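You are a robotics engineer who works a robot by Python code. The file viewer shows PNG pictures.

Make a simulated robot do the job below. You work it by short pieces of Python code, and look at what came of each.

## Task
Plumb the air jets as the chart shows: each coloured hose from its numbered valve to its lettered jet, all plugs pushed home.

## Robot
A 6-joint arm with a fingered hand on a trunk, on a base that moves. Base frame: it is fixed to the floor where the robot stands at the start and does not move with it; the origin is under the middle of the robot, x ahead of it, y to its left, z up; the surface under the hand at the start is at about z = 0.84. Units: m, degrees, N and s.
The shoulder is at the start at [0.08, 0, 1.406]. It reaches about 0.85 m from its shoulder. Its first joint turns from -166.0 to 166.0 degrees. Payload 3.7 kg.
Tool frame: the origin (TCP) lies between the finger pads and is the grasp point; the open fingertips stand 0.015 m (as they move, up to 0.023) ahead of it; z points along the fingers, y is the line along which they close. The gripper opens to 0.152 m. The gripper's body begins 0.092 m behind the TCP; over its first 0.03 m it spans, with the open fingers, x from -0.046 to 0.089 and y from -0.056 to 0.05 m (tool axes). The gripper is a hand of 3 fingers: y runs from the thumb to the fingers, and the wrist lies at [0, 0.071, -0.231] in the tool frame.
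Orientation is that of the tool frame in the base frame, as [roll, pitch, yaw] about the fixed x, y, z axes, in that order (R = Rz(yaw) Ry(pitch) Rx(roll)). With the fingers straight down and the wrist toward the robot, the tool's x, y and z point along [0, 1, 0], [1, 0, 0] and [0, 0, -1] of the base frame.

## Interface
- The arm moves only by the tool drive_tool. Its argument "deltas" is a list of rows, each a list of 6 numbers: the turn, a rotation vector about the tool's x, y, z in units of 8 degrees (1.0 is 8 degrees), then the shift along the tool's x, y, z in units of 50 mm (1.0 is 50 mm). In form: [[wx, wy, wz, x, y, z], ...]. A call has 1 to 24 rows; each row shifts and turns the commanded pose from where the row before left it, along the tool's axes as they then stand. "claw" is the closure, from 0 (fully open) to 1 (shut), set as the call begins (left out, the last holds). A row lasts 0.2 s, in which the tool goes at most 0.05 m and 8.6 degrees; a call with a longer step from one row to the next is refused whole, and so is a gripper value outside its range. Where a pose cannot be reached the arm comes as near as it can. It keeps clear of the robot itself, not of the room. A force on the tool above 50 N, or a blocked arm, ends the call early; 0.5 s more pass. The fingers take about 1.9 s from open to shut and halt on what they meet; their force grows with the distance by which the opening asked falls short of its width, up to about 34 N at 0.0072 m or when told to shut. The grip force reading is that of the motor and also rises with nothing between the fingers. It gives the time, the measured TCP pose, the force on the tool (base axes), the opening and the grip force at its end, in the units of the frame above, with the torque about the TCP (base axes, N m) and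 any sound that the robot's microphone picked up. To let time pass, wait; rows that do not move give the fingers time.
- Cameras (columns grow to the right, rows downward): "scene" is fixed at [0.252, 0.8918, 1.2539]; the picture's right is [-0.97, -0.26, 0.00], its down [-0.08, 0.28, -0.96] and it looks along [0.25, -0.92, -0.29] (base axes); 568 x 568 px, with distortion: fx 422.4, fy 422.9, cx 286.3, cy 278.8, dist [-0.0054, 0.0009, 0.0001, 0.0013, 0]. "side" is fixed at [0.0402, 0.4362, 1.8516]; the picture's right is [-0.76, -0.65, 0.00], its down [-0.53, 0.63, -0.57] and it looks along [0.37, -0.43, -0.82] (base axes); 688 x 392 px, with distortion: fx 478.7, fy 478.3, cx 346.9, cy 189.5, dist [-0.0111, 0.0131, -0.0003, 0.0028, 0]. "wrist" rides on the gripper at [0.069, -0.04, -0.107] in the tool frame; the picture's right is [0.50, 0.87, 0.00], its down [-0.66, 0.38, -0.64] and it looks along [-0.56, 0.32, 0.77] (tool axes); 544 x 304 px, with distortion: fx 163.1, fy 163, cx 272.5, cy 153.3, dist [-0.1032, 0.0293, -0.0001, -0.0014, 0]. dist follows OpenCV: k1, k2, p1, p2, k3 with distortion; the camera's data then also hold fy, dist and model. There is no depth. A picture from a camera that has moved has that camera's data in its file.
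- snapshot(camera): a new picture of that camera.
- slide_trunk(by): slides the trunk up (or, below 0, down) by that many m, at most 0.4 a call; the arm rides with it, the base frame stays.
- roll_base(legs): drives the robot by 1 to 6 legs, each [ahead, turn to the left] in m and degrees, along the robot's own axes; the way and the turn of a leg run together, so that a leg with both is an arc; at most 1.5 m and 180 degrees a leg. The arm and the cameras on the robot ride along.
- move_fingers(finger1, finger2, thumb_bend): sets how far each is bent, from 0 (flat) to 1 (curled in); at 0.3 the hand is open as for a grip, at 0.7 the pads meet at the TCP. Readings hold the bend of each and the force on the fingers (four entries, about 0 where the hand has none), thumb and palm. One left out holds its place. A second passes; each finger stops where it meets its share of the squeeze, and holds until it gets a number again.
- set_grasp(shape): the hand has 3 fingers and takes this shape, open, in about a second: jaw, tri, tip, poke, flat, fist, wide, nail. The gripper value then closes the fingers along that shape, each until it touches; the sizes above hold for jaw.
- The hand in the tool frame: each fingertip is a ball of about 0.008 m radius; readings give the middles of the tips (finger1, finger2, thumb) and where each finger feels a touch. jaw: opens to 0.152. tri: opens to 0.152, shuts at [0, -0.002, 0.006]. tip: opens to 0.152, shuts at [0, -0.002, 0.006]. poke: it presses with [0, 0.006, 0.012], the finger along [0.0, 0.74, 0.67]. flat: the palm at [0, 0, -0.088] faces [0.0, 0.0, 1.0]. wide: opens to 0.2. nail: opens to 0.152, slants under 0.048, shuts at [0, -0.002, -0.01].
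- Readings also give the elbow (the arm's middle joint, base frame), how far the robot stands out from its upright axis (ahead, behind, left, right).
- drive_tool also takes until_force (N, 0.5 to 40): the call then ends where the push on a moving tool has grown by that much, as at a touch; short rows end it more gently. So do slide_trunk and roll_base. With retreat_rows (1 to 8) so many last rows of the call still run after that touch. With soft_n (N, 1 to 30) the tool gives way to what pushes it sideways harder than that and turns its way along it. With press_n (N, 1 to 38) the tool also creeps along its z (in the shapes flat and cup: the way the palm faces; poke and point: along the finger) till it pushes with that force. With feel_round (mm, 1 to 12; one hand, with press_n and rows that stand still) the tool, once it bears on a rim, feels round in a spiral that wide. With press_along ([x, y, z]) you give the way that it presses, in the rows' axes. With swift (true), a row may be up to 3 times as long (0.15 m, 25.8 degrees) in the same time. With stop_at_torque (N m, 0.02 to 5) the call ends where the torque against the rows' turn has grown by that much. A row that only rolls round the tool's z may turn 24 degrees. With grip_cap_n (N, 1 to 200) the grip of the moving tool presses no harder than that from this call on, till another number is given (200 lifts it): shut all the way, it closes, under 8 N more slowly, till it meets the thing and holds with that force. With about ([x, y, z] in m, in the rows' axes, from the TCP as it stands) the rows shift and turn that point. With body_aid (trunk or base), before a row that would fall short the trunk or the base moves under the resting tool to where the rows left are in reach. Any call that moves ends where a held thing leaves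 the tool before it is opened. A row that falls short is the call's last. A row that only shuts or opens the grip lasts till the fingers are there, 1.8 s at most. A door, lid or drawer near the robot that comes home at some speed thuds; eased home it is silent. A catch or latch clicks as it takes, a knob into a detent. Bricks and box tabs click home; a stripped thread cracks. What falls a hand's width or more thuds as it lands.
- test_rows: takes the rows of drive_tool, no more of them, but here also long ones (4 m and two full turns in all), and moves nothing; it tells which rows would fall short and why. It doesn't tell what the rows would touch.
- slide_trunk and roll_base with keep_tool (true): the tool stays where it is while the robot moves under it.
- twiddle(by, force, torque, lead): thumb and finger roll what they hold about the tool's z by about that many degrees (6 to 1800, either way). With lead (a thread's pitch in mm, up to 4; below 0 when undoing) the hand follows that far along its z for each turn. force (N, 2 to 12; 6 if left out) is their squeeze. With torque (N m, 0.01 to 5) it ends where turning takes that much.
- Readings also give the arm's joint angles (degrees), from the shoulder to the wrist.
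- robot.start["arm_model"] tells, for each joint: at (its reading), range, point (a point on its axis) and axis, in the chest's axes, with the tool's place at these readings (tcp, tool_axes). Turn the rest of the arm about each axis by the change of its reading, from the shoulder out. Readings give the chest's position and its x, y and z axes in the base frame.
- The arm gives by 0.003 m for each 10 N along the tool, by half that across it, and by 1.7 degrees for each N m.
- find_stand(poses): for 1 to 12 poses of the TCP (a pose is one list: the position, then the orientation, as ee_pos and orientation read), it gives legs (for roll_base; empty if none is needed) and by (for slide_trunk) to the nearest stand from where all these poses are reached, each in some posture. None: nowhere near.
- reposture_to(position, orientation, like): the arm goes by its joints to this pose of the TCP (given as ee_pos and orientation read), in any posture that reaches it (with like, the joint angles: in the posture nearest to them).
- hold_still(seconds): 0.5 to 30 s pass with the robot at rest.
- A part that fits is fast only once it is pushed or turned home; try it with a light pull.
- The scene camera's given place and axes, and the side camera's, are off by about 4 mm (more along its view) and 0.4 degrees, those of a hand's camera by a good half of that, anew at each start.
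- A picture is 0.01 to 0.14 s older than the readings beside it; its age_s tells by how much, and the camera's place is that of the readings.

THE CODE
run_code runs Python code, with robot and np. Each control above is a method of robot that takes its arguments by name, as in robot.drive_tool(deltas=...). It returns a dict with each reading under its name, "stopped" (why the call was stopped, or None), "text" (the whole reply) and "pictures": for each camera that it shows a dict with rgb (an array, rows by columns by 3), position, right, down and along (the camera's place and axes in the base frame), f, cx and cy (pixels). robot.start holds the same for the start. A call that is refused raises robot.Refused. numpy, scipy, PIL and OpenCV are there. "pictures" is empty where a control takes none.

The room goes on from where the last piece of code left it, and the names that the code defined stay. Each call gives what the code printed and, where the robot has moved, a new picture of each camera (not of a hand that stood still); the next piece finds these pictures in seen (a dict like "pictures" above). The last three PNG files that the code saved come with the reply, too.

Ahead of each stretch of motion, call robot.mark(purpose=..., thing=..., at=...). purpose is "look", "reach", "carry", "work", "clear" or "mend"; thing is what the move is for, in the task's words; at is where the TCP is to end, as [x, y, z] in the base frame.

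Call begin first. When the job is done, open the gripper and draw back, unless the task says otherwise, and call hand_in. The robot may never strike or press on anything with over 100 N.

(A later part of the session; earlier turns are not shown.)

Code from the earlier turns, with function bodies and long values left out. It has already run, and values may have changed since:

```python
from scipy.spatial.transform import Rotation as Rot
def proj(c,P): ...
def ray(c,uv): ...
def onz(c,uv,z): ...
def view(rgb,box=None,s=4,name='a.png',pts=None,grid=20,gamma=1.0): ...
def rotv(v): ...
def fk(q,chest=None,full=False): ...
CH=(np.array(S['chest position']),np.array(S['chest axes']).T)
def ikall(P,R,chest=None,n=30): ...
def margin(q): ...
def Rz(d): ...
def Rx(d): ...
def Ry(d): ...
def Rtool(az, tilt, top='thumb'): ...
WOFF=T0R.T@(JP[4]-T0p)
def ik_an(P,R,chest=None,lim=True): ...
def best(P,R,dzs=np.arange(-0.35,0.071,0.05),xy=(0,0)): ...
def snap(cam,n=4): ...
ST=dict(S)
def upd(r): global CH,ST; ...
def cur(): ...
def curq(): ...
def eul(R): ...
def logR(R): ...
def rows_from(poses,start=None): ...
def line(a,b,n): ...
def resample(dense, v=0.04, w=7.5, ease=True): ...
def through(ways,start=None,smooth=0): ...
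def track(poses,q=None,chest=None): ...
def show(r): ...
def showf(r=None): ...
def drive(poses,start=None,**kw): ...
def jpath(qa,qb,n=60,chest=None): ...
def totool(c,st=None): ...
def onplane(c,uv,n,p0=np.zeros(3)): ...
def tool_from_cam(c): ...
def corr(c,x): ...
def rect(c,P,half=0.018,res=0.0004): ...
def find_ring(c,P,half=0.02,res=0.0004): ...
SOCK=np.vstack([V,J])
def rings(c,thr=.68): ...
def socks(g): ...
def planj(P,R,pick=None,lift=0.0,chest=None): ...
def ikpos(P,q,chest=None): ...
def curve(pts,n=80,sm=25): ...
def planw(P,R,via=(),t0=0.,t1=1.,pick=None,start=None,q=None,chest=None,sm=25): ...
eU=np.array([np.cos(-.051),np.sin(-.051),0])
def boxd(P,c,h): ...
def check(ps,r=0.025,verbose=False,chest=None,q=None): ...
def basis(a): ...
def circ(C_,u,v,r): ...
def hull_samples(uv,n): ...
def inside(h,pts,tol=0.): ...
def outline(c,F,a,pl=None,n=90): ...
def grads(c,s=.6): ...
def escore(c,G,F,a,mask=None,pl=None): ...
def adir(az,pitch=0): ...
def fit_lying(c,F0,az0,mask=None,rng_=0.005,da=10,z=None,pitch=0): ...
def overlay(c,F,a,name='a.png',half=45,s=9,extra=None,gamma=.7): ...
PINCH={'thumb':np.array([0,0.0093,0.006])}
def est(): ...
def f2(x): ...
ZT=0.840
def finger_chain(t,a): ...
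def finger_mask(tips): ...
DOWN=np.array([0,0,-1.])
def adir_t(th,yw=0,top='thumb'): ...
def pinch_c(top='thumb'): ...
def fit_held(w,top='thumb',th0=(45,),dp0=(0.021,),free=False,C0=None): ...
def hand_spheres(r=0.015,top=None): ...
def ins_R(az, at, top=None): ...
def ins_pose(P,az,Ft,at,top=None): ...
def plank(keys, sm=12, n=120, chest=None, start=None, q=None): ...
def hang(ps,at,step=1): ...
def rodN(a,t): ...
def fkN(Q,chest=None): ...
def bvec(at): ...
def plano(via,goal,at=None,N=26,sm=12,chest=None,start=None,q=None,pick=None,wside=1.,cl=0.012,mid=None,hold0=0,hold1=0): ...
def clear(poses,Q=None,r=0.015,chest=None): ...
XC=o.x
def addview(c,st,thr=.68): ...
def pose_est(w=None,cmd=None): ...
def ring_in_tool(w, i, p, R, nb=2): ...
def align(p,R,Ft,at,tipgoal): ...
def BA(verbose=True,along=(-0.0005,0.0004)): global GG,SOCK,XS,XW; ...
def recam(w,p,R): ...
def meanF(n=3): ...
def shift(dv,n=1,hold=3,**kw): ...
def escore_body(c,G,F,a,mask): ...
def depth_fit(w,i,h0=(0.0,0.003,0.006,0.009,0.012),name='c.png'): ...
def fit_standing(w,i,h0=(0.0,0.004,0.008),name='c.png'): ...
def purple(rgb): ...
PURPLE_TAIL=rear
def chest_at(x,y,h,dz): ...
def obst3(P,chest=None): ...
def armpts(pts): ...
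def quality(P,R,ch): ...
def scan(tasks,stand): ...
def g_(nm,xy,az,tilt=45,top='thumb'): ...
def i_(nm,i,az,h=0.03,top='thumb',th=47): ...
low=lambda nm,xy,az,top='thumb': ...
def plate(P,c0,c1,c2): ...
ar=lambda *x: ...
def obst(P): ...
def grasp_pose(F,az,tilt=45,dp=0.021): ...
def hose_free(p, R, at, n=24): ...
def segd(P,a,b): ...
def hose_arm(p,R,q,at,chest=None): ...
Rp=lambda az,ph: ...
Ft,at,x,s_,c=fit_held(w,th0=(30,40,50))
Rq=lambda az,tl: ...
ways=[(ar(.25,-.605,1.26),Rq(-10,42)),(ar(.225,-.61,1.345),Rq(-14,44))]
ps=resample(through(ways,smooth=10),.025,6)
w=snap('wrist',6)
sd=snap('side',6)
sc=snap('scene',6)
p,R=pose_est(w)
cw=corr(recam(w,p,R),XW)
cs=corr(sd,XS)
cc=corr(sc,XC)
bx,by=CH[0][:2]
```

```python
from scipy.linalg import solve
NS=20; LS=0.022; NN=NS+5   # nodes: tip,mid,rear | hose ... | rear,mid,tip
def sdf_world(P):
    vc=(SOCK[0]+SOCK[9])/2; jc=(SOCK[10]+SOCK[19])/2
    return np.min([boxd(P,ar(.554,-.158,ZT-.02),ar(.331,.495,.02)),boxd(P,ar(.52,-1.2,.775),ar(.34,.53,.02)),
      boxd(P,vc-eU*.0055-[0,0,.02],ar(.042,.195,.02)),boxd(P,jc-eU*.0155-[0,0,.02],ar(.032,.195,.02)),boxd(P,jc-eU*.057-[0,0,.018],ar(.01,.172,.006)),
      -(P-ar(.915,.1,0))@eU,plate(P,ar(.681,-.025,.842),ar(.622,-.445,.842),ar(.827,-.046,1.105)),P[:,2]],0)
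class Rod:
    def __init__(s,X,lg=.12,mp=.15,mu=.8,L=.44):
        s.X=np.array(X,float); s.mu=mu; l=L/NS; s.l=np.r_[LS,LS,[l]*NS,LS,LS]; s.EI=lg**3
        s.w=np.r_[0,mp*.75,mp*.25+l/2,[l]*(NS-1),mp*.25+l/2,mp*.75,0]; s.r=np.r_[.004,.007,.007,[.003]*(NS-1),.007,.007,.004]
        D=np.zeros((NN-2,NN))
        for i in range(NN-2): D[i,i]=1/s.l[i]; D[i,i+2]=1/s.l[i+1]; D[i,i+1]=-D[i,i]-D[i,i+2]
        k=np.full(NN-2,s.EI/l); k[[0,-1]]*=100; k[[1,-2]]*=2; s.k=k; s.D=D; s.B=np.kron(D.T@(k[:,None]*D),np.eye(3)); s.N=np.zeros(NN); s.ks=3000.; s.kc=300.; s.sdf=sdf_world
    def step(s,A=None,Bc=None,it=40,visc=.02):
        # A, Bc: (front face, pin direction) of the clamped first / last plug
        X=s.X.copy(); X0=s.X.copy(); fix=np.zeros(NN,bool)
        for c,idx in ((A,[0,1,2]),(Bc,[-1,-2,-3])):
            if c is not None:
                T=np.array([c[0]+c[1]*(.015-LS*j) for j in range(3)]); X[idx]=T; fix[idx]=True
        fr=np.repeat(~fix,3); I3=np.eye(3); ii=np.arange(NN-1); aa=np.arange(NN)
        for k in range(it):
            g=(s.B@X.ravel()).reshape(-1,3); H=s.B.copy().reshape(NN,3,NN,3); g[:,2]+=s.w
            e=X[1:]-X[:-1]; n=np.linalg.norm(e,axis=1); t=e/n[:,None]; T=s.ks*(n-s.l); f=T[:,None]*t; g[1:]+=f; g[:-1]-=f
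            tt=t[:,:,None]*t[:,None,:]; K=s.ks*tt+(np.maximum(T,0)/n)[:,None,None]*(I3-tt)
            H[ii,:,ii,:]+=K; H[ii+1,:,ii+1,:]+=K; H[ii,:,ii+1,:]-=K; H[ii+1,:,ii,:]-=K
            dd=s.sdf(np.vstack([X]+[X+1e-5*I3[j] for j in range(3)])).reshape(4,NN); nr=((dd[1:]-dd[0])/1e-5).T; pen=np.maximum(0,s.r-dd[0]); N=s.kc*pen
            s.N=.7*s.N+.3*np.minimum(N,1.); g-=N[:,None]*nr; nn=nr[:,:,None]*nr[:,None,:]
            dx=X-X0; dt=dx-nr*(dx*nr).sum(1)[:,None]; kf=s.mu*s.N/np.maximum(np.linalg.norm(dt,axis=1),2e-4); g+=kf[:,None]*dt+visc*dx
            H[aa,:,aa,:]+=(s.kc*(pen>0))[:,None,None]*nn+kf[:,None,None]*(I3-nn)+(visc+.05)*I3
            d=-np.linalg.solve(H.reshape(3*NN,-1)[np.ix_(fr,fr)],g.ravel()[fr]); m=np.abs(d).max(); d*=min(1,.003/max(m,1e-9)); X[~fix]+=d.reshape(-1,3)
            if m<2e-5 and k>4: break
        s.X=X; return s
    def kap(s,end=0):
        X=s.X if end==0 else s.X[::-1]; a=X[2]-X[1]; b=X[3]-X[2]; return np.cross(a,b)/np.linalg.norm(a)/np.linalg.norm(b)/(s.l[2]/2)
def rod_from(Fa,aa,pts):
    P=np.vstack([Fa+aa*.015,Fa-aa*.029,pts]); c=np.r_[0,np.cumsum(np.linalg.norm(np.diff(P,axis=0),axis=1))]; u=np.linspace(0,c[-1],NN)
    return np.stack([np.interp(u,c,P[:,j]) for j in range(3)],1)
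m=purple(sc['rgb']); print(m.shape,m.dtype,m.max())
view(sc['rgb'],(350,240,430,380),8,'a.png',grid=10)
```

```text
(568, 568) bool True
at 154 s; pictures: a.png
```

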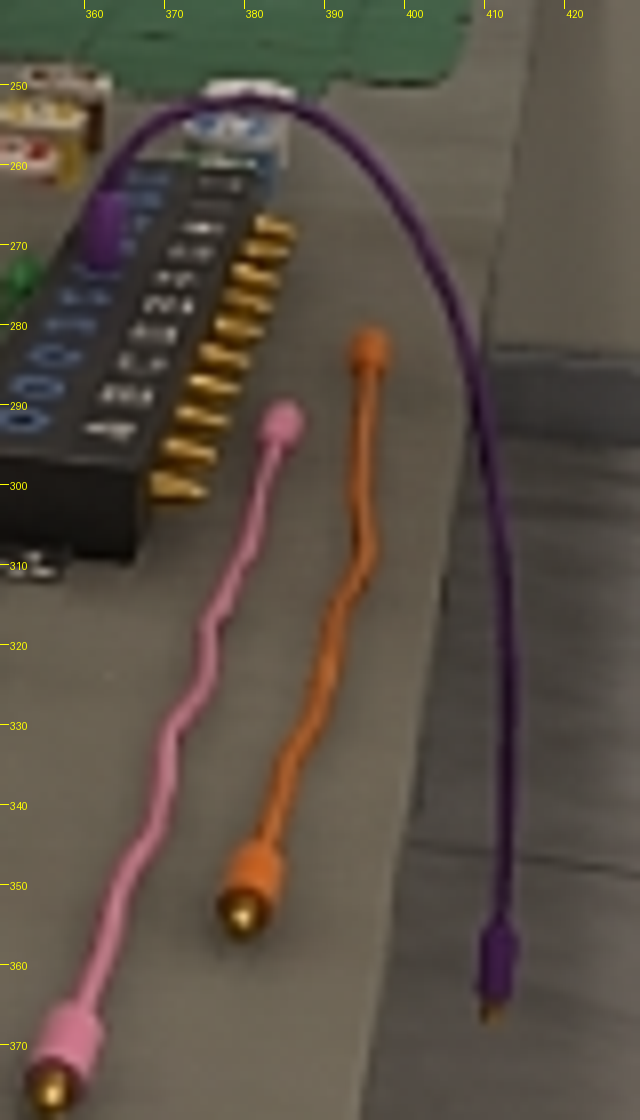

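```python
uvp=[(362.6,263.5),(365,259),(370,254.3),(376,252.2),(381,251.8),(388,253.5),(395,259.5),(400,266.5),(405,276.5),(409,289),(411.5,303),(413,320),(413,336),(412.2,354)]
h=PURPLE_TAIL[:2]-SOCK[15][:2]; h=np.r_[h/np.linalg.norm(h),0]; nn_=np.cross(h,DOWN)
PP=[]
for uv in uvp:
    d=ray(cc,uv); t=((SOCK[15]-cc['position'])@nn_)/(d@nn_); PP.append(cc['position']+d*t)
PP=np.array(PP); print(np.round(np.c_[(PP-SOCK[15])@h,PP[:,2]],3).T, np.linalg.norm(np.diff(PP,axis=0),axis=1).sum())
def polyd(P,X): return np.min([segd(P,a,b) for a,b in zip(X[:-1],X[1:])],0)
import time
for mp in (.05,.15,.35,.8):
  for lg in (.11,.125,.14,.155,.17,.19):
    t0=time.time(); rd=Rod(rod_from(SOCK[15],DOWN,np.vstack([PP[1:],PP[-1]+DOWN*.044])),lg,mp,mu=0)
    for k in range(6): rd.step((SOCK[15],DOWN),it=40,visc=0)
    print(mp,lg,np.round(np.sqrt((polyd(PP,rd.X)**2).mean())*1000,1),np.round(rd.X[-3],3),np.round(np.linalg.norm(rd.kap()),1),end=' | ')
  print(round(time.time()-t0,2))
```

```text
[[0.003 0.009 0.024 0.041 0.056 0.077 0.099 0.115 0.132 0.147 0.158 0.167 0.172 0.175]
 [0.906 0.921 0.937 0.945 0.948 0.944 0.928 0.908 0.879 0.841 0.798 0.744 0.691 0.63 ]] 0.43518013088105717
0.05 0.11 13.5 [ 0.179 -0.385  0.604] 33.1 | 0.05 0.125 11.7 [ 0.17  -0.384  0.614] 29.5 | 0.05 0.14 6.6 [ 0.164 -0.369  0.631] 24.2 | 0.05 0.155 31.4 [ 0.121 -0.364  0.672] 20.2 | 0.05 0.17 63.3 [ 0.076 -0.358  0.724] 17.0 | 0.05 0.19 115.7 [ 0.021 -0.351  0.818] 13.3 | 0.06
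0.15 0.11 14.0 [ 0.188 -0.385  0.602] 33.7 | 0.15 0.125 4.7 [ 0.187 -0.372  0.623] 24.9 | 0.15 0.14 3.8 [ 0.181 -0.371  0.625] 24.5 | 0.15 0.155 6.3 [ 0.166 -0.37   0.634] 23.1 | 0.15 0.17 27.1 [ 0.131 -0.365  0.669] 19.8 | 0.15 0.19 61.6 [ 0.083 -0.359  0.725] 16.2 | 0.04
0.35 0.11 9.4 [ 0.2   -0.378  0.621] 25.3 | 0.35 0.125 9.0 [ 0.197 -0.38   0.621] 24.8 | 0.35 0.14 6.6 [ 0.193 -0.373  0.622] 24.4 | 0.35 0.155 5.2 [ 0.188 -0.372  0.623] 24.0 | 0.35 0.17 4.2 [ 0.182 -0.372  0.624] 23.7 | 0.35 0.19 18.8 [ 0.147 -0.367  0.658] 19.9 | 0.03
0.8 0.11 13.4 [ 0.203 -0.386  0.617] 26.2 | 0.8 0.125 12.8 [ 0.201 -0.386  0.618] 25.7 | 0.8 0.14 12.2 [ 0.199 -0.386  0.618] 25.1 | 0.8 0.155 11.6 [ 0.196 -0.385  0.619] 24.6 | 0.8 0.17 11.0 [ 0.193 -0.385  0.62 ] 24.0 | 0.8 0.19 9.7 [ 0.188 -0.384  0.621] 23.2 | 0.06
at 154 s; pictures: none, as the robot has not moved
```

```python
def held(p,R,th,dp=.017):
    a=R@adir_t(th); return p+R@PINCH['thumb']+a*dp,a
def simrod(rd,poses,th,dp=.017,other=None,rec=None,it=25):
    out=[]
    for i,(p,R) in enumerate(poses):
        t=th if np.isscalar(th) else th[i]
        rd.step(held(p,R,t,dp),other,it=it); k=R.T@rd.kap(); a=adir_t(t); b=adir_t(t+90)
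        out.append((p,R,rd.X.copy(),k[0],k@b))
    return out
def pr(out,step=10):
    for o in out[::step]+[out[-1]]:
        X=o[2]; a=X[-1]-X[-3]; print(np.round(o[0],3),'kap pinch %5.1f side %5.1f'%(o[3],o[4]),'tail',np.round(X[-2],3),'az %4d pitch %3d'%(np.degrees(np.arctan2(a[1],a[0])),np.degrees(np.arcsin(a[2]/np.linalg.norm(a)))),'xmin %.3f'%X[:,0].min())
s0=(ar(.7656,-.6319,.858),Rtool(-6.3,52.6))
W1=[(ar(.7362,-.6044,.9184),Rtool(-4,50)),(ar(.7368,-.606,1.1448),Rtool(-4,50)),(ar(.62,-.612,1.26),Rp(-2,-18)),(ar(.45,-.612,1.28),Rp(-2,-15)),(ar(.29,-.61,1.27),Rp(-6,-8)),(ar(.275,-.595,1.15),Rp(-8,-14)),(ar(.25,-.605,1.26),Rq(-10,42)),(ar(.235,-.606,1.318),Rq(-13,43))]
for mp,lg,mu in ((.15,.14,.8),(.35,.17,1.0)):
    t0=time.time(); F0,a0=held(*s0,37.4,.024); rd=Rod(rod_from(F0,a0,[ar(.268,-.599,.847)]),lg,mp,mu)
    out=simrod(rd,through(W1,start=s0),38,.024); pr(out,14); print(time.time()-t0)
```

```text
[ 0.766 -0.632  0.858] kap pinch   1.4 side   0.9 tail [ 0.299 -0.601  0.847] az  176 pitch   1 xmin 0.277
[ 0.736 -0.604  0.918] kap pinch   7.1 side   0.9 tail [ 0.283 -0.6    0.847] az  174 pitch   1 xmin 0.261
[ 0.736 -0.605  0.989] kap pinch  10.1 side   0.7 tail [ 0.296 -0.603  0.846] az -179 pitch   0 xmin 0.274
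[ 0.737 -0.605  1.059] kap pinch  12.3 side   0.5 tail [ 0.326 -0.602  0.847] az -179 pitch  -8 xmin 0.304
[ 0.737 -0.606  1.13 ] kap pinch  14.0 side   0.4 tail [ 0.367 -0.601  0.851] az -179 pitch -20 xmin 0.346
[ 0.697 -0.608  1.184] kap pinch  15.6 side   0.1 tail [ 0.376 -0.601  0.856] az -179 pitch -34 xmin 0.358
[ 0.646 -0.611  1.235] kap pinch  19.1 side   0.0 tail [ 0.388 -0.602  0.862] az  178 pitch -57 xmin 0.376
[ 0.585 -0.612  1.264] kap pinch  19.0 side  -0.0 tail [ 0.414 -0.604  0.865] az  172 pitch -82 xmin 0.411
[ 0.515 -0.612  1.272] kap pinch  19.5 side  -0.1 tail [ 0.407 -0.604  0.865] az    4 pitch -80 xmin 0.388
[ 0.445 -0.612  1.28 ] kap pinch  22.0 side  -0.2 tail [ 0.391 -0.604  0.865] az    2 pitch -71 xmin 0.342
[ 0.375 -0.611  1.275] kap pinch  21.6 side  -0.2 tail [ 0.355 -0.603  0.863] az    0 pitch -63 xmin 0.280
[ 0.305 -0.61   1.271] kap pinch  21.2 side  -0.3 tail [ 0.31  -0.601  0.862] az   -2 pitch -57 xmin 0.215
[ 0.283 -0.603  1.215] kap pinch  16.5 side  -0.0 tail [ 0.292 -0.6    0.855] az   -5 pitch -32 xmin 0.165
[ 0.274 -0.595  1.155] kap pinch  14.8 side  -0.0 tail [ 0.29  -0.598  0.847] az   -8 pitch -10 xmin 0.137
[ 0.258 -0.602  1.225] kap pinch  18.8 side  -0.1 tail [ 0.293 -0.599  0.856] az   -7 pitch -35 xmin 0.156
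[ 0.24  -0.606  1.297] kap pinch  21.4 side  -0.0 tail [ 0.121 -0.58   0.873] az  167 pitch -88 xmin 0.120
[ 0.235 -0.606  1.318] kap pinch  21.4 side   0.0 tail [ 0.116 -0.578  0.894] az  167 pitch -88 xmin 0.115
1.1739366054534912
[ 0.766 -0.632  0.858] kap pinch   1.0 side   0.8 tail [ 0.297 -0.601  0.846] az  176 pitch   1 xmin 0.275
[ 0.736 -0.604  0.918] kap pinch   5.3 side   0.7 tail [ 0.284 -0.6    0.847] az  174 pitch   1 xmin 0.262
[ 0.736 -0.605  0.989] kap pinch   7.6 side   0.7 tail [ 0.29  -0.602  0.846] az -179 pitch  -6 xmin 0.268
[ 0.737 -0.605  1.059] kap pinch   9.6 side   0.6 tail [ 0.319 -0.601  0.849] az -179 pitch -14 xmin 0.298
[ 0.737 -0.606  1.13 ] kap pinch  11.2 side   0.5 tail [ 0.36  -0.601  0.854] az -179 pitch -28 xmin 0.341
[ 0.697 -0.608  1.184] kap pinch  13.5 side   0.2 tail [ 0.37  -0.601  0.859] az  179 pitch -44 xmin 0.354
[ 0.646 -0.611  1.235] kap pinch  16.6 side   0.0 tail [ 0.393 -0.601  0.864] az  178 pitch -64 xmin 0.383
[ 0.585 -0.612  1.264] kap pinch  17.7 side  -0.1 tail [ 0.427 -0.604  0.866] az  162 pitch -87 xmin 0.426
[ 0.515 -0.612  1.272] kap pinch  18.7 side  -0.2 tail [ 0.421 -0.604  0.865] az    2 pitch -78 xmin 0.393
[ 0.445 -0.612  1.28 ] kap pinch  19.4 side  -0.0 tail [ 0.302 -0.607  0.869] az  177 pitch -87 xmin 0.301
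[ 0.375 -0.611  1.275] kap pinch  17.4 side  -0.0 tail [ 0.273 -0.604  0.865] az   -4 pitch -79 xmin 0.251
[ 0.305 -0.61   1.271] kap pinch  17.4 side  -0.1 tail [ 0.266 -0.604  0.863] az   -4 pitch -64 xmin 0.198
[ 0.283 -0.603  1.215] kap pinch  12.9 side   0.0 tail [ 0.258 -0.602  0.857] az   -7 pitch -40 xmin 0.148
[ 0.274 -0.595  1.155] kap pinch  10.7 side  -0.0 tail [ 0.254 -0.601  0.849] az  -10 pitch -19 xmin 0.118
[ 0.258 -0.602  1.225] kap pinch  14.9 side  -0.0 tail [ 0.258 -0.602  0.857] az   -9 pitch -41 xmin 0.140
[ 0.24  -0.606  1.297] kap pinch  18.7 side  -0.0 tail [ 0.106 -0.577  0.88 ] az  168 pitch -88 xmin 0.105
[ 0.235 -0.606  1.318] kap pinch  18.6 side   0.0 tail [ 0.101 -0.575  0.901] az  167 pitch -88 xmin 0.101
0.9264383316040039
at 154 s; pictures: none, as the robot has not moved
```

```python
def mk(F,a,tail,mu=1.3): return Rod(rod_from(np.array(F,float),np.array(a,float),tail),.14,.15,mu)
def tpose(P,az,pitch,th=45): 
    R=Rtool(az,90-th+pitch); return np.array(P,float)-R@PINCH['thumb'],R
for back in (0,.04,.08,.12,.16,.2):
  for zz in (.92,1.0):
    s0=tpose((.30,.2,.847),180,0); F0,a0=held(*s0,45); rd=mk(F0,a0,[F0-a0*.513])
    out=simrod(rd,through([tpose((.30+.03,.2,.93),180,-20),tpose((.30+.06+back,.2,zz),180,-90)],start=s0),45)
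    X=rd.X; print(back,zz,'max kap %.1f end %.1f'%(max(o[3] for o in out),out[-1][3]),'dist %.3f'%(X[-2,0]-X[1,0]),'top %.3f'%X[:,2].max(),'y',np.round(X[:,1].min(),3),np.round(X[:,1].max(),3))
print('hang',[ (ph,round(float(np.linalg.norm(mk(ar(0,0,1.5),adir(0,ph),[ar(-.1,0,1.45),ar(-.12,0,1.05)]).step((ar(0,0,1.5),adir(0,ph)),it=300,visc=0).kap())),1)) for ph in (60,45,30,15,0,-30,-60,-90)])
```

```text
0 0.92 max kap 22.8 end 22.8 dist 0.408 top 0.982 y 0.2 0.2
0 1.0 max kap 23.7 end 23.7 dist 0.373 top 1.057 y 0.2 0.2
0.04 0.92 max kap 15.1 end 15.1 dist 0.384 top 0.998 y 0.2 0.2
0.04 1.0 max kap 23.7 end 23.7 dist 0.373 top 1.057 y 0.2 0.2
0.08 0.92 max kap 12.4 end 12.4 dist 0.344 top 0.998 y 0.188 0.276
0.08 1.0 max kap 16.9 end 16.9 dist 0.347 top 1.071 y 0.2 0.2
0.12 0.92 max kap 10.1 end 9.8 dist 0.299 top 0.999 y 0.169 0.299
0.12 1.0 max kap 14.2 end 14.2 dist 0.307 top 1.074 y 0.188 0.268
0.16 0.92 max kap 10.0 end 7.5 dist 0.257 top 1.001 y 0.164 0.317
0.16 1.0 max kap 12.6 end 12.6 dist 0.265 top 1.073 y 0.172 0.29
0.2 0.92 max kap 10.0 end 5.8 dist 0.217 top 1.002 y 0.159 0.327
0.2 1.0 max kap 11.4 end 11.3 dist 0.226 top 1.072 y 0.165 0.304
hang [(60, 7.3), (45, 10.8), (30, 14.0), (15, 17.1), (0, 19.8), (-30, 24.2), (-60, 26.8), (-90, 27.3)]
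at 154 s; pictures: none, as the robot has not moved
```

```python
t=np.radians(np.arange(0,360,8))
circ_=lambda r,z:np.c_[.0683+r*np.cos(t),-.298+r*np.sin(t),z+0*t]
view(sc['rgb'],(340,400,568,568),5,'a.png',pts=np.vstack([proj(cc,circ_(.268,z)) for z in (.0,.2,.3)]),gamma=.6)
view(sd['rgb'],(380,220,600,392),5,'b.png',pts=np.vstack([proj(cs,circ_(.268,z)) for z in (.2,)]),gamma=.6)
ch=chest_at(0,0,0,-.764)
for tl in (0,25,30,35,40,45):
  for azr in (30,60,90):
    out=[]
    for rw in (.36,.39,.42,.45,.48):
        R=Rtool(azr,tl); P=np.array([rw,0,0])-R@WOFF; P[2]=.0155 if tl==0 else .02
        s=[q for q in ik_an(P,R,ch) ]
        if s:
            q=max(s,key=margin); pts=fk(q,ch,True)[2]; A=np.linspace(pts[2],pts[4],10); d=np.hypot(np.maximum(0,np.hypot(A[:,0],A[:,1])-.268),np.maximum(0,A[:,2]-.22)).min()
            out.append('%.2f: q3 %2d q5 %3d base %.3f'%(rw,q[2],q[4],d))
    print(tl,azr,out)
```

```text
0 30 ['0.36: q3 88 q5 -52 base 0.044', '0.39: q3 82 q5 -51 base 0.052', '0.42: q3 75 q5 -50 base 0.062', '0.45: q3 67 q5 -48 base 0.076', '0.48: q3 57 q5 -45 base 0.096']
0 60 ['0.36: q3 88 q5 -68 base 0.044', '0.39: q3 82 q5 -67 base 0.052', '0.42: q3 75 q5 -66 base 0.062', '0.45: q3 67 q5 -64 base 0.076', '0.48: q3 57 q5 -61 base 0.096']
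0 90 ['0.36: q3 88 q5 -86 base 0.044', '0.39: q3 82 q5 -86 base 0.052', '0.42: q3 75 q5 -85 base 0.062', '0.45: q3 67 q5 -83 base 0.076', '0.48: q3 57 q5 -81 base 0.096']
25 30 ['0.36: q3 74 q5 -29 base 0.017', '0.39: q3 68 q5 -29 base 0.030', '0.42: q3 60 q5 -28 base 0.048', '0.45: q3 50 q5 -27 base 0.071', '0.48: q3 34 q5 -26 base 0.107']
25 60 ['0.36: q3 74 q5 -56 base 0.017', '0.39: q3 68 q5 -56 base 0.030', '0.42: q3 60 q5 -55 base 0.048', '0.45: q3 50 q5 -54 base 0.071', '0.48: q3 34 q5 -53 base 0.107']
25 90 ['0.36: q3 74 q5 -83 base 0.017', '0.39: q3 68 q5 -83 base 0.030', '0.42: q3 60 q5 -82 base 0.048', '0.45: q3 50 q5 -81 base 0.071', '0.48: q3 34 q5 -78 base 0.107']
30 30 ['0.36: q3 69 q5 -28 base 0.014', '0.39: q3 62 q5 -28 base 0.026', '0.42: q3 54 q5 -28 base 0.046', '0.45: q3 42 q5 -28 base 0.075']
30 60 ['0.36: q3 69 q5 -56 base 0.014', '0.39: q3 62 q5 -56 base 0.026', '0.42: q3 54 q5 -55 base 0.046', '0.45: q3 42 q5 -55 base 0.075']
30 90 ['0.36: q3 69 q5 -83 base 0.014', '0.39: q3 62 q5 -83 base 0.026', '0.42: q3 54 q5 -82 base 0.046', '0.45: q3 42 q5 -81 base 0.075']
35 30 ['0.36: q3 64 q5 -29 base 0.008', '0.39: q3 56 q5 -29 base 0.026', '0.42: q3 46 q5 -30 base 0.047', '0.45: q3 29 q5 -33 base 0.086']
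35 60 ['0.36: q3 64 q5 -56 base 0.008', '0.39: q3 56 q5 -56 base 0.026', '0.42: q3 46 q5 -56 base 0.047', '0.45: q3 29 q5 -57 base 0.086']
35 90 ['0.36: q3 64 q5 -84 base 0.008', '0.39: q3 56 q5 -83 base 0.026', '0.42: q3 46 q5 -83 base 0.047', '0.45: q3 29 q5 -81 base 0.086']
40 30 ['0.36: q3 56 q5 -33 base 0.000', '0.39: q3 47 q5 -34 base 0.023', '0.42: q3 34 q5 -37 base 0.055']
40 60 ['0.36: q3 56 q5 -58 base 0.000', '0.39: q3 47 q5 -59 base 0.023', '0.42: q3 34 q5 -59 base 0.055']
40 90 ['0.36: q3 56 q5 -85 base 0.000', '0.39: q3 47 q5 -84 base 0.023', '0.42: q3 34 q5 -84 base 0.055']
45 30 ['0.36: q3 47 q5 -40 base 0.004', '0.39: q3 35 q5 -43 base 0.027']
45 60 ['0.36: q3 47 q5 -62 base 0.004', '0.39: q3 35 q5 -63 base 0.027']
45 90 ['0.36: q3 47 q5 -87 base 0.004', '0.39: q3 35 q5 -86 base 0.027']
at 154 s; pictures: a.png, b.png
```

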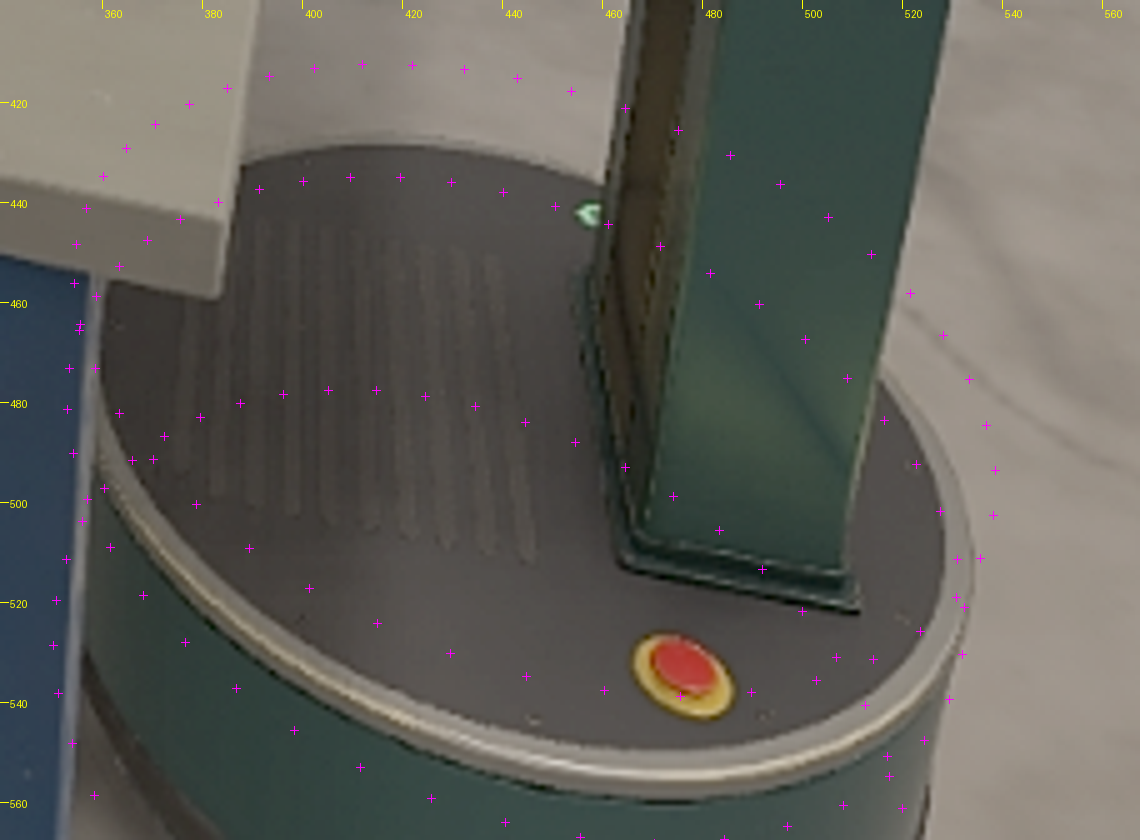

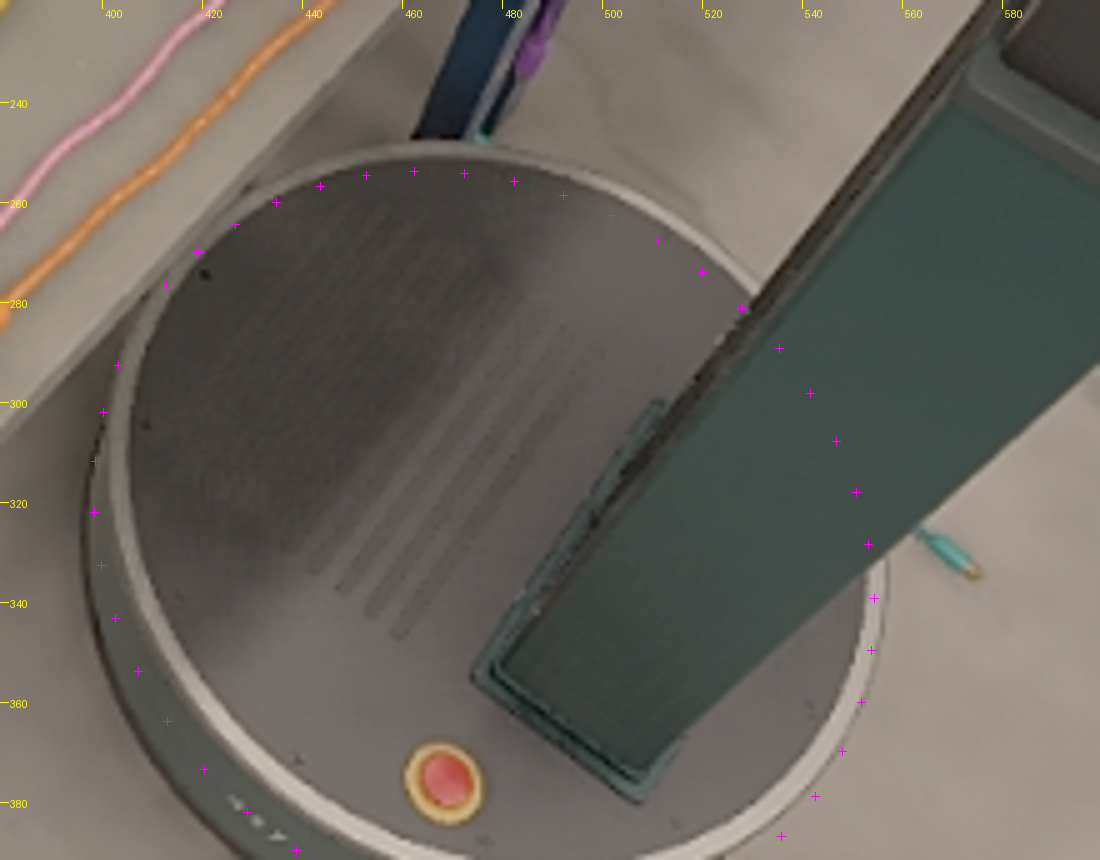

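```python
def testpose(P,R):
    rows=rows_from([(np.array(P),R)]); return robot.test_rows(deltas=rows)
bx,by=CH[0][:2]
for tl in (0,30,38):
    for rw in (.40,.42,.44,.46,.48):
        R=Rtool(-100,tl); P=np.array([bx+rw,by,0])-R@WOFF; P[2]=.02
        try: t=testpose(P,R)['text']
        except Exception as e: t='ERR '+str(e)
        print(tl,rw,t[:420].replace('\n',' '))
```

```text
0 0.4 would fall short: row 1 (row 1: joint 4 at its end (1 is at the shoulder); short by 0.73 m and 52.0 degrees; the last pose is in reach with the trunk moved by -0.75 m; with body_aid the robot looks for a place from which the rows are in reach) fingertips at the last pose, as now bent (base frame): [[0.449, -0.362, 0.018], [0.462, -0.365, 0.018], [0.459, -0.339, 0.061]]
0 0.42 would fall short: row 1 (row 1: joint 4 at its end (1 is at the shoulder); short by 0.743 m and 52.0 degrees; the last pose is in reach with the trunk moved by -0.75 m; with body_aid the robot looks for a place from which the rows are in reach) fingertips at the last pose, as now bent (base frame): [[0.469, -0.362, 0.017], [0.482, -0.365, 0.017], [0.479, -0.339, 0.06]]
0 0.44 would fall short: row 1 (row 1: joint 4 at its end (1 is at the shoulder); short by 0.754 m and 54.0 degrees; the last pose is in reach with the trunk moved by -0.8 m; with body_aid the robot looks for a place from which the rows are in reach) fingertips at the last pose, as now bent (base frame): [[0.489, -0.362, 0.017], [0.502, -0.365, 0.017], [0.499, -0.339, 0.06]]
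0 0.46 would fall short: row 1 (row 1: joint 4 at its end (1 is at the shoulder); short by 0.766 m and 54.0 degrees; the last pose is in reach with the trunk moved by -0.75 m; with body_aid the robot looks for a place from which the rows are in reach) fingertips at the last pose, as now bent (base frame): [[0.509, -0.362, 0.017], [0.522, -0.365, 0.017], [0.519, -0.339, 0.06]]
0 0.48 would fall short: row 1 (row 1: joint 4 at its end (1 is at the shoulder); short by 0.774 m and 55.0 degrees; the last pose is in reach with the trunk moved by -0.8 m; with body_aid the robot looks for a place from which the rows are in reach) fingertips at the last pose, as now bent (base frame): [[0.529, -0.363, 0.017], [0.542, -0.365, 0.017], [0.539, -0.339, 0.06]]
30 0.4 would fall short: row 1 (row 1: joint 4 at its end (1 is at the shoulder); short by 0.73 m and 49.0 degrees; no clear posture reaches the last pose from here; with body_aid the robot looks for a place from which the rows are in reach) fingertips at the last pose, as now bent (base frame): [[0.43, -0.469, 0.016], [0.443, -0.471, 0.016], [0.444, -0.427, 0.041]]
30 0.42 would fall short: row 1 (row 1: joint 4 at its end (1 is at the shoulder); short by 0.741 m and 50.0 degrees; no clear posture reaches the last pose from here; with body_aid the robot looks for a place from which the rows are in reach) fingertips at the last pose, as now bent (base frame): [[0.45, -0.469, 0.016], [0.463, -0.471, 0.016], [0.464, -0.427, 0.041]]
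30 0.44 would fall short: row 1 (row 1: joint 4 at its end (1 is at the shoulder); short by 0.751 m and 50.0 degrees; the last pose is in reach with the trunk moved by -0.8 m; with body_aid the robot looks for a place from which the rows are in reach) fingertips at the last pose, as now bent (base frame): [[0.47, -0.469, 0.016], [0.483, -0.471, 0.016], [0.484, -0.427, 0.041]]
30 0.46 would fall short: row 1 (row 1: joint 4 at its end (1 is at the shoulder); short by 0.765 m and 51.0 degrees; no clear posture reaches the last pose from here; with body_aid the robot looks for a place from which the rows are in reach) fingertips at the last pose, as now bent (base frame): [[0.49, -0.469, 0.016], [0.503, -0.471, 0.016], [0.504, -0.427, 0.041]]
30 0.48 would fall short: row 1 (row 1: joint 4 at its end (1 is at the shoulder); short by 0.778 m and 52.0 degrees; no clear posture reaches the last pose from here; with body_aid the robot looks for a place from which the rows are in reach) fingertips at the last pose, as now bent (base frame): [[0.51, -0.469, 0.016], [0.523, -0.471, 0.016], [0.524, -0.427, 0.041]]
38 0.4 would fall short: row 1 (row 1: the arm is stretched; short by 0.741 m and 49.0 degrees; the last pose is in reach with the trunk moved by -0.8 m; with body_aid the robot looks for a place from which the rows are in reach) fingertips at the last pose, as now bent (base frame): [[0.426, -0.49, 0.016], [0.439, -0.492, 0.016], [0.44, -0.446, 0.034]]
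38 0.42 would fall short: row 1 (row 1: joint 4 at its end (1 is at the shoulder); short by 0.744 m and 50.0 degrees; no clear posture reaches the last pose from here; with body_aid the robot looks for a place from which the rows are in reach) fingertips at the last pose, as now bent (base frame): [[0.446, -0.49, 0.016], [0.459, -0.492, 0.016], [0.46, -0.446, 0.034]]
38 0.44 would fall short: row 1 (row 1: joint 4 at its end (1 is at the shoulder); short by 0.753 m and 50.0 degrees; no clear posture reaches the last pose from here; with body_aid the robot looks for a place from which the rows are in reach) fingertips at the last pose, as now bent (base frame): [[0.466, -0.49, 0.016], [0.479, -0.492, 0.016], [0.48, -0.446, 0.034]]
38 0.46 would fall short: row 1 (row 1: joint 4 at its end (1 is at the shoulder); short by 0.763 m and 51.0 degrees; no clear posture reaches the last pose from here; with body_aid the robot looks for a place from which the rows are in reach) fingertips at the last pose, as now bent (base frame): [[0.486, -0.49, 0.016], [0.499, -0.492, 0.016], [0.5, -0.446, 0.034]]
38 0.48 would fall short: row 1 (row 1: joint 4 at its end (1 is at the shoulder); short by 0.778 m and 52.0 degrees; no clear posture reaches the last pose from here; with body_aid the robot looks for a place from which the rows are in reach) fingertips at the last pose, as now bent (base frame): [[0.506, -0.49, 0.016], [0.519, -0.492, 0.016], [0.52, -0.446, 0.034]]
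at 154 s; pictures: scene, wrist, side
```

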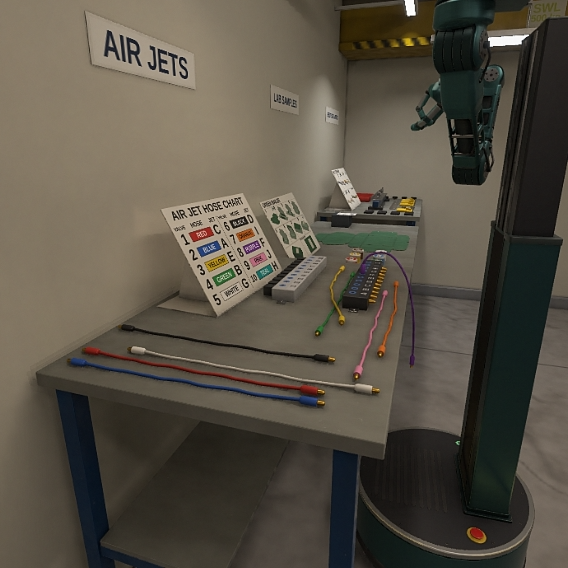

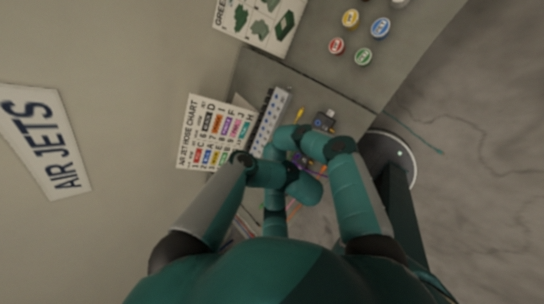

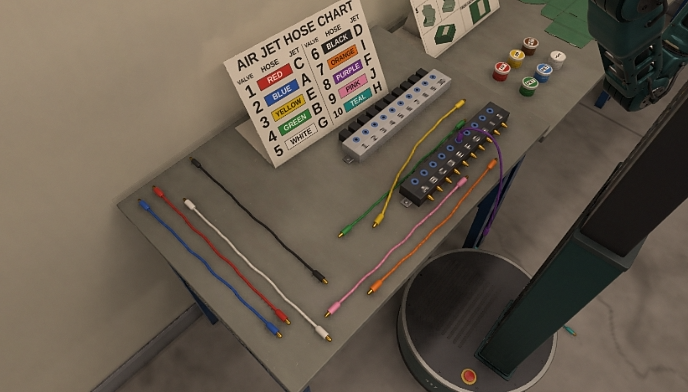

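```python
F,az,s_=fit_lying(cs,ar(-.232,-.596,.007),170,None,.012,20,z=.007); print(F,az,s_); overlay(cs,F,adir(az),'a.png',half=20,s=18)
print('hose',[np.round(onz(cw,u,.003),3) for u in ((434,149),(425,142),(410,131),(383,110.5))], onz(cw,(439.5,151.8),.007))
TFL,tazl=F,az
def baseclr(q,ch):
    pts=fk(q,ch,True)[2]; A=np.linspace(pts[2],pts[4],30)-np.r_[ch[0][:2],0]; return np.hypot(np.maximum(0,np.hypot(A[:,0],A[:,1])-.268),np.maximum(0,A[:,2]-.225)).min()
def arc(b,L,T):
    h=b[2]+T/2; c=L*np.sinc(np.radians(T)/2/np.pi); return (b[0]+c*np.cos(np.radians(h)),b[1]+c*np.sin(np.radians(h)),b[2]+T)
b0=ST['robot x, y, heading']
for L,T in ((-.22,-50),(-.22,-54),(-.23,-52),(-.24,-50),(-.24,-54),(-.21,-58)):
    b=arc(b0,L,T); out=[]
    for tl in (33,35,37,39,41):
        P,R=grasp_pose(TFL,tazl,tl,.016); P[2]+=.002; ch=chest_at(*b,.643-1.4057); s=[q for q in ik_an(P,R,ch) if q[4]<0]
        out.append('%d: q3 %d clr %.3f'%(tl,s[0][2],baseclr(s[0],ch)) if s else '%d: --'%tl)
    print(L,T,np.round(b,3),out, np.round(s[0]) if s else '')
```

```text
[-0.2337 -0.594   0.007 ] 178.78247746815998 0.7146579007385384
hose [array([-0.188, -0.586,  0.003]), array([-0.12 , -0.599,  0.003]), array([-0.005, -0.618,  0.003]), array([ 0.221, -0.658,  0.003])] [-0.2207 -0.5867  0.007 ]
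-0.22 -50 [ -0.126  -0.21  -49.3  ] ['33: q3 52 clr 0.028', '35: q3 48 clr 0.030', '37: q3 44 clr 0.031', '39: q3 40 clr 0.035', '41: q3 34 clr 0.040'] [ 30.  19.  34. -76. -94. -52.]
-0.22 -54 [ -0.122  -0.204 -53.3  ] ['33: q3 51 clr 0.032', '35: q3 47 clr 0.033', '37: q3 43 clr 0.035', '39: q3 38 clr 0.039', '41: q3 32 clr 0.045'] [ 26.  20.  33. -76. -93. -51.]
-0.23 -52 [ -0.133  -0.203 -51.3  ] ['33: q3 50 clr 0.035', '35: q3 46 clr 0.037', '37: q3 42 clr 0.040', '39: q3 36 clr 0.044', '41: q3 29 clr 0.052'] [ 27.  22.  30. -75. -94. -50.]
-0.24 -50 [ -0.144  -0.202 -49.3  ] ['33: q3 48 clr 0.038', '35: q3 44 clr 0.041', '37: q3 40 clr 0.044', '39: q3 34 clr 0.049', '41: q3 25 clr 0.060'] [ 28.  24.  26. -74. -95. -48.]
-0.24 -54 [ -0.139  -0.196 -53.3  ] ['33: q3 47 clr 0.042', '35: q3 43 clr 0.045', '37: q3 38 clr 0.049', '39: q3 32 clr 0.056', '41: q3 21 clr 0.069'] [ 24.  26.  22. -74. -94. -46.]
-0.21 -58 [ -0.109  -0.203 -57.3  ] ['33: q3 52 clr 0.031', '35: q3 48 clr 0.031', '37: q3 45 clr 0.033', '39: q3 40 clr 0.037', '41: q3 34 clr 0.042'] [ 24.  19.  35. -77. -93. -52.]
at 154 s; pictures: a.png
```

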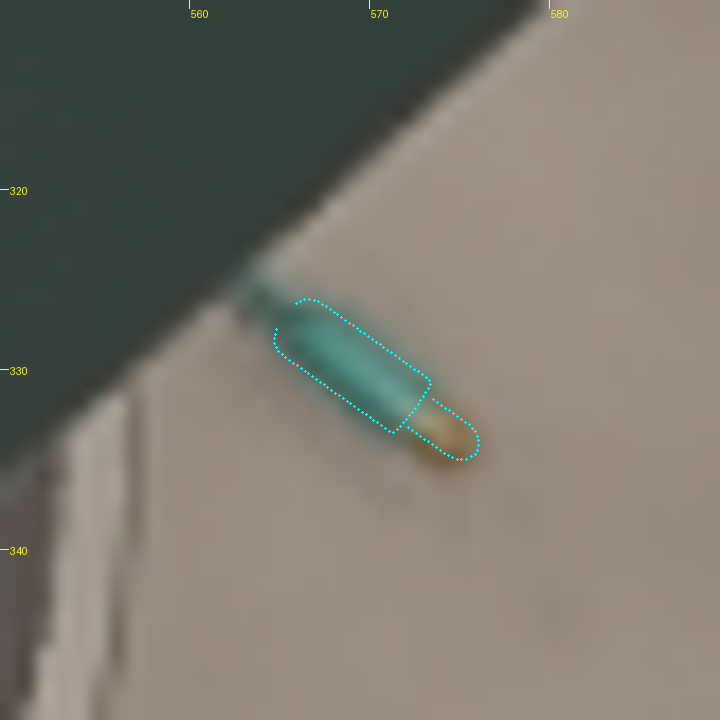

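```python
TFL=ar(-.234,-.591,.007); tazl=175.
for L,T in ((-.25,-56),(-.255,-58),(-.26,-58),(-.26,-60),(-.265,-60)):
    b=arc(b0,L,T); out=[]
    for tl in (33,35,37,39,41):
        P,R=grasp_pose(TFL,tazl,tl,.016); P[2]+=.002; ch=chest_at(*b,.643-1.4057); s=[q for q in ik_an(P,R,ch) if q[4]<0]
        out.append('%d: q3 %d clr %.3f'%(tl,s[0][2],baseclr(s[0],ch)) if s else '%d: --'%tl)
    print(L,T,np.round(b,3),out)
robot.mark(purpose='mend',thing='teal hose fallen to the floor',at=[-.218,-.592,.02])
r=upd(robot.roll_base(legs=[[-.255,-57]])); show(r); print(r['robot x, y, heading'],r['stands out'],r['text'][:200])
```

```text
-0.25 -56 [ -0.145  -0.188 -55.3  ] ['33: q3 39 clr 0.061', '35: q3 34 clr 0.067', '37: q3 26 clr 0.078', '39: --', '41: --']
-0.255 -58 [ -0.147  -0.182 -57.3  ] ['33: q3 37 clr 0.068', '35: q3 30 clr 0.076', '37: q3 18 clr 0.093', '39: --', '41: --']
-0.26 -58 [ -0.151  -0.18  -57.3  ] ['33: q3 35 clr 0.072', '35: q3 28 clr 0.082', '37: --', '39: --', '41: --']
-0.26 -60 [ -0.148  -0.176 -59.3  ] ['33: q3 34 clr 0.075', '35: q3 26 clr 0.086', '37: --', '39: --', '41: --']
-0.265 -60 [ -0.152  -0.174 -59.3  ] ['33: q3 32 clr 0.080', '35: q3 22 clr 0.094', '37: --', '39: --', '41: --']
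t 157.6 stop None pos [-0.3052, -0.5005, 1.3184] rpy [-136.9, -0.1, -158.0] F [-0.7, 0.5, 0.6] w 0.0363 ff 0.1 q [114.9, 28.8, 0.0, 137.9, 99.6, -99.3, 166.6] chest [-0.1452, -0.1888, 1.475]
[-0.1462, -0.1885, -54.0] [0.268, 0.268, 0.304, 0.393] time_s: 157.6
ee_pos: [-0.3052, -0.5005, 1.3184]
orientation: [-136.9, -0.1, -158.0]
force: [-0.7, 0.5, 0.6]
wrist_torque: [0.01, -0.01, 0.01]
grip_width: 0.0363
finger_force: 0.1
shape: fingers
bend:
at 158 s; pictures: scene, wrist, side
```

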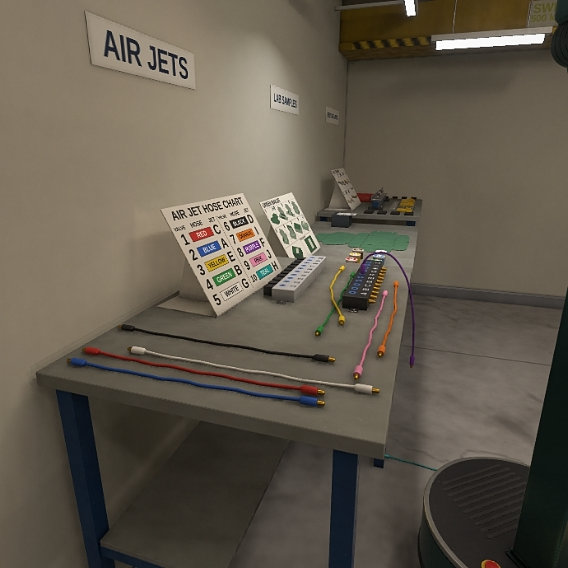

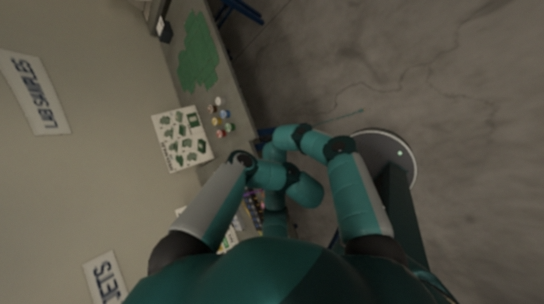

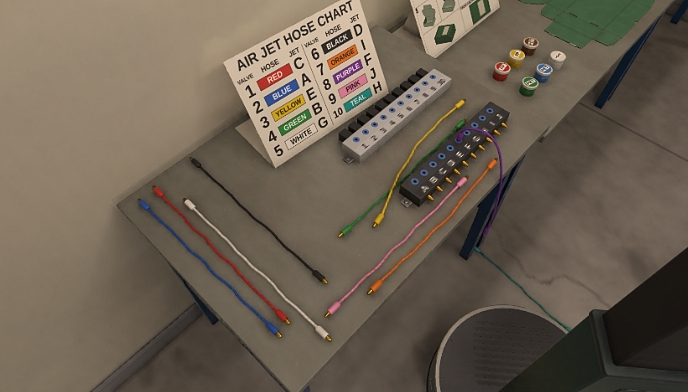

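```python
Pg,Rg=grasp_pose(TFL,tazl,36,.016); Pg[2]+=.002
DT=-(CH[0][2]-.645); Ptop=Pg-[0,0,DT]
s=ik_an(Ptop,Rg); print(np.round(s),DT,baseclr(s[0],(CH[0]+[0,0,DT],CH[1])))
d=planw(Ptop,Rg,via=[ar(-.27,-.58,1.08)]); ps=resample(d,.045,8.4); check(ps,.015,True)
rows=rows_from(ps); print(robot.test_rows(deltas=rows[:24])['text'][:300])
```

```text
[[ 24.  24.  29. -69. -94. -51.]] -0.8300000000000001 0.07456998411484449
[[ -0.3044  -0.5024   1.3128 115.      27.     141.      97.     -99.     164.    ]
 [ -0.3023  -0.507    1.2988 114.      22.     147.      92.     -99.     157.    ]
 [ -0.2995  -0.5135   1.2795 111.      16.     152.      85.     -99.     148.    ]
 [ -0.2957  -0.5218   1.2544 106.       9.     154.      76.     -99.     136.    ]
 [ -0.2921  -0.5301   1.2296 100.       3.     155.      67.     -98.     125.    ]
 [ -0.2889  -0.5373   1.2081  94.      -1.     154.      59.     -98.     114.    ]
 [ -0.2861  -0.5436   1.1892  88.      -3.     153.      52.     -98.     106.    ]
 [ -0.2836  -0.5493   1.1721  83.      -5.     151.      46.     -98.      97.    ]
 [ -0.2813  -0.5546   1.1562  78.      -7.     149.      40.     -98.      90.    ]
 [ -0.2791  -0.5595   1.1413  74.      -8.     147.      35.     -97.      83.    ]
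 [ -0.277   -0.5643   1.1271  70.      -9.     145.      29.     -97.      76.    ]
 [ -0.2749  -0.5687   1.1135  67.     -10.     143.      24.     -97.      70.    ]
 [ -0.2729  -0.5727   1.1003  64.     -10.     140.      20.     -97.      64.    ]
 [ -0.2707  -0.5761   1.0874  61.     -11.     138.      15.     -97.      58.    ]
 [ -0.2684  -0.5786   1.0747  58.     -11.     135.      10.     -97.      52.    ]
 [ -0.266   -0.5803   1.0622  56.     -11.     133.       6.     -97.      46.    ]
 [ -0.2634  -0.5814   1.0498  54.     -12.     131.       2.     -96.      40.    ]
 [ -0.2607  -0.5822   1.0375  52.     -12.     128.      -3.     -96.      35.    ]
 [ -0.2581  -0.5829   1.0255  50.     -12.     126.      -7.     -96.      29.    ]
 [ -0.2555  -0.5835   1.0135  48.     -12.     123.     -11.     -96.      24.    ]
 [ -0.253   -0.5842   1.0017  46.     -12.     120.     -15.     -96.      19.    ]
 [ -0.2504  -0.5848   0.9901  45.     -12.     118.     -20.     -96.      13.    ]
 [ -0.2479  -0.5854   0.9785  43.     -11.     115.     -24.     -96.       8.    ]
 [ -0.2454  -0.586    0.9671  42.     -11.     112.     -28.     -95.       3.    ]
 [ -0.243   -0.5866   0.9558  40.     -10.     109.     -32.     -95.      -2.    ]
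 [ -0.2406  -0.5872   0.9447  39.      -9.     106.     -36.     -95.      -7.    ]
 [ -0.2382  -0.5878   0.9338  37.      -8.     102.     -39.     -95.     -12.    ]
 [ -0.2359  -0.5883   0.9231  36.      -7.      99.     -43.     -95.     -17.    ]
 [ -0.2336  -0.5889   0.9126  34.      -5.      95.     -47.     -95.     -22.    ]
 [ -0.2314  -0.5894   0.9024  33.      -4.      91.     -50.     -95.     -27.    ]
 [ -0.2292  -0.59     0.8926  31.      -2.      86.     -54.     -95.     -31.    ]
 [ -0.2272  -0.5905   0.8831  30.       0.      81.     -57.     -95.     -35.    ]
 [ -0.2252  -0.5909   0.8742  28.       3.      75.     -60.     -94.     -39.    ]
 [ -0.2234  -0.5914   0.8659  27.       6.      68.     -63.     -94.     -43.    ]
 [ -0.2218  -0.5918   0.8585  26.       9.      61.     -66.     -94.     -47.    ]
 [ -0.2208  -0.592    0.8539  25.      13.      52.     -68.     -95.     -50.    ]
 [ -0.2202  -0.5922   0.851   25.      20.      39.     -69.     -95.     -52.    ]
 [ -0.2199  -0.5922   0.8496  24.      24.      29.     -69.     -94.     -51.    ]]
rows 38 joint margin -8.1 max step 12.7 q3min 29.0 {'column': (0.0308, 1, 16)}
would fall short: row 3, 4, 5, 6, 7, 8, 9, 10, 11, 13, 15, 16, 17, 18, 19, 20, 21, 22, 23, 24 (row 3: joint 3 at its end (1 is at the shoulder); short by 0.019 m and 8.0 degrees; another posture of the arm reaches the last pose; with body_aid the robot looks for a place from which the rows are in re
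at 158 s; pictures: scene, wrist, side
```

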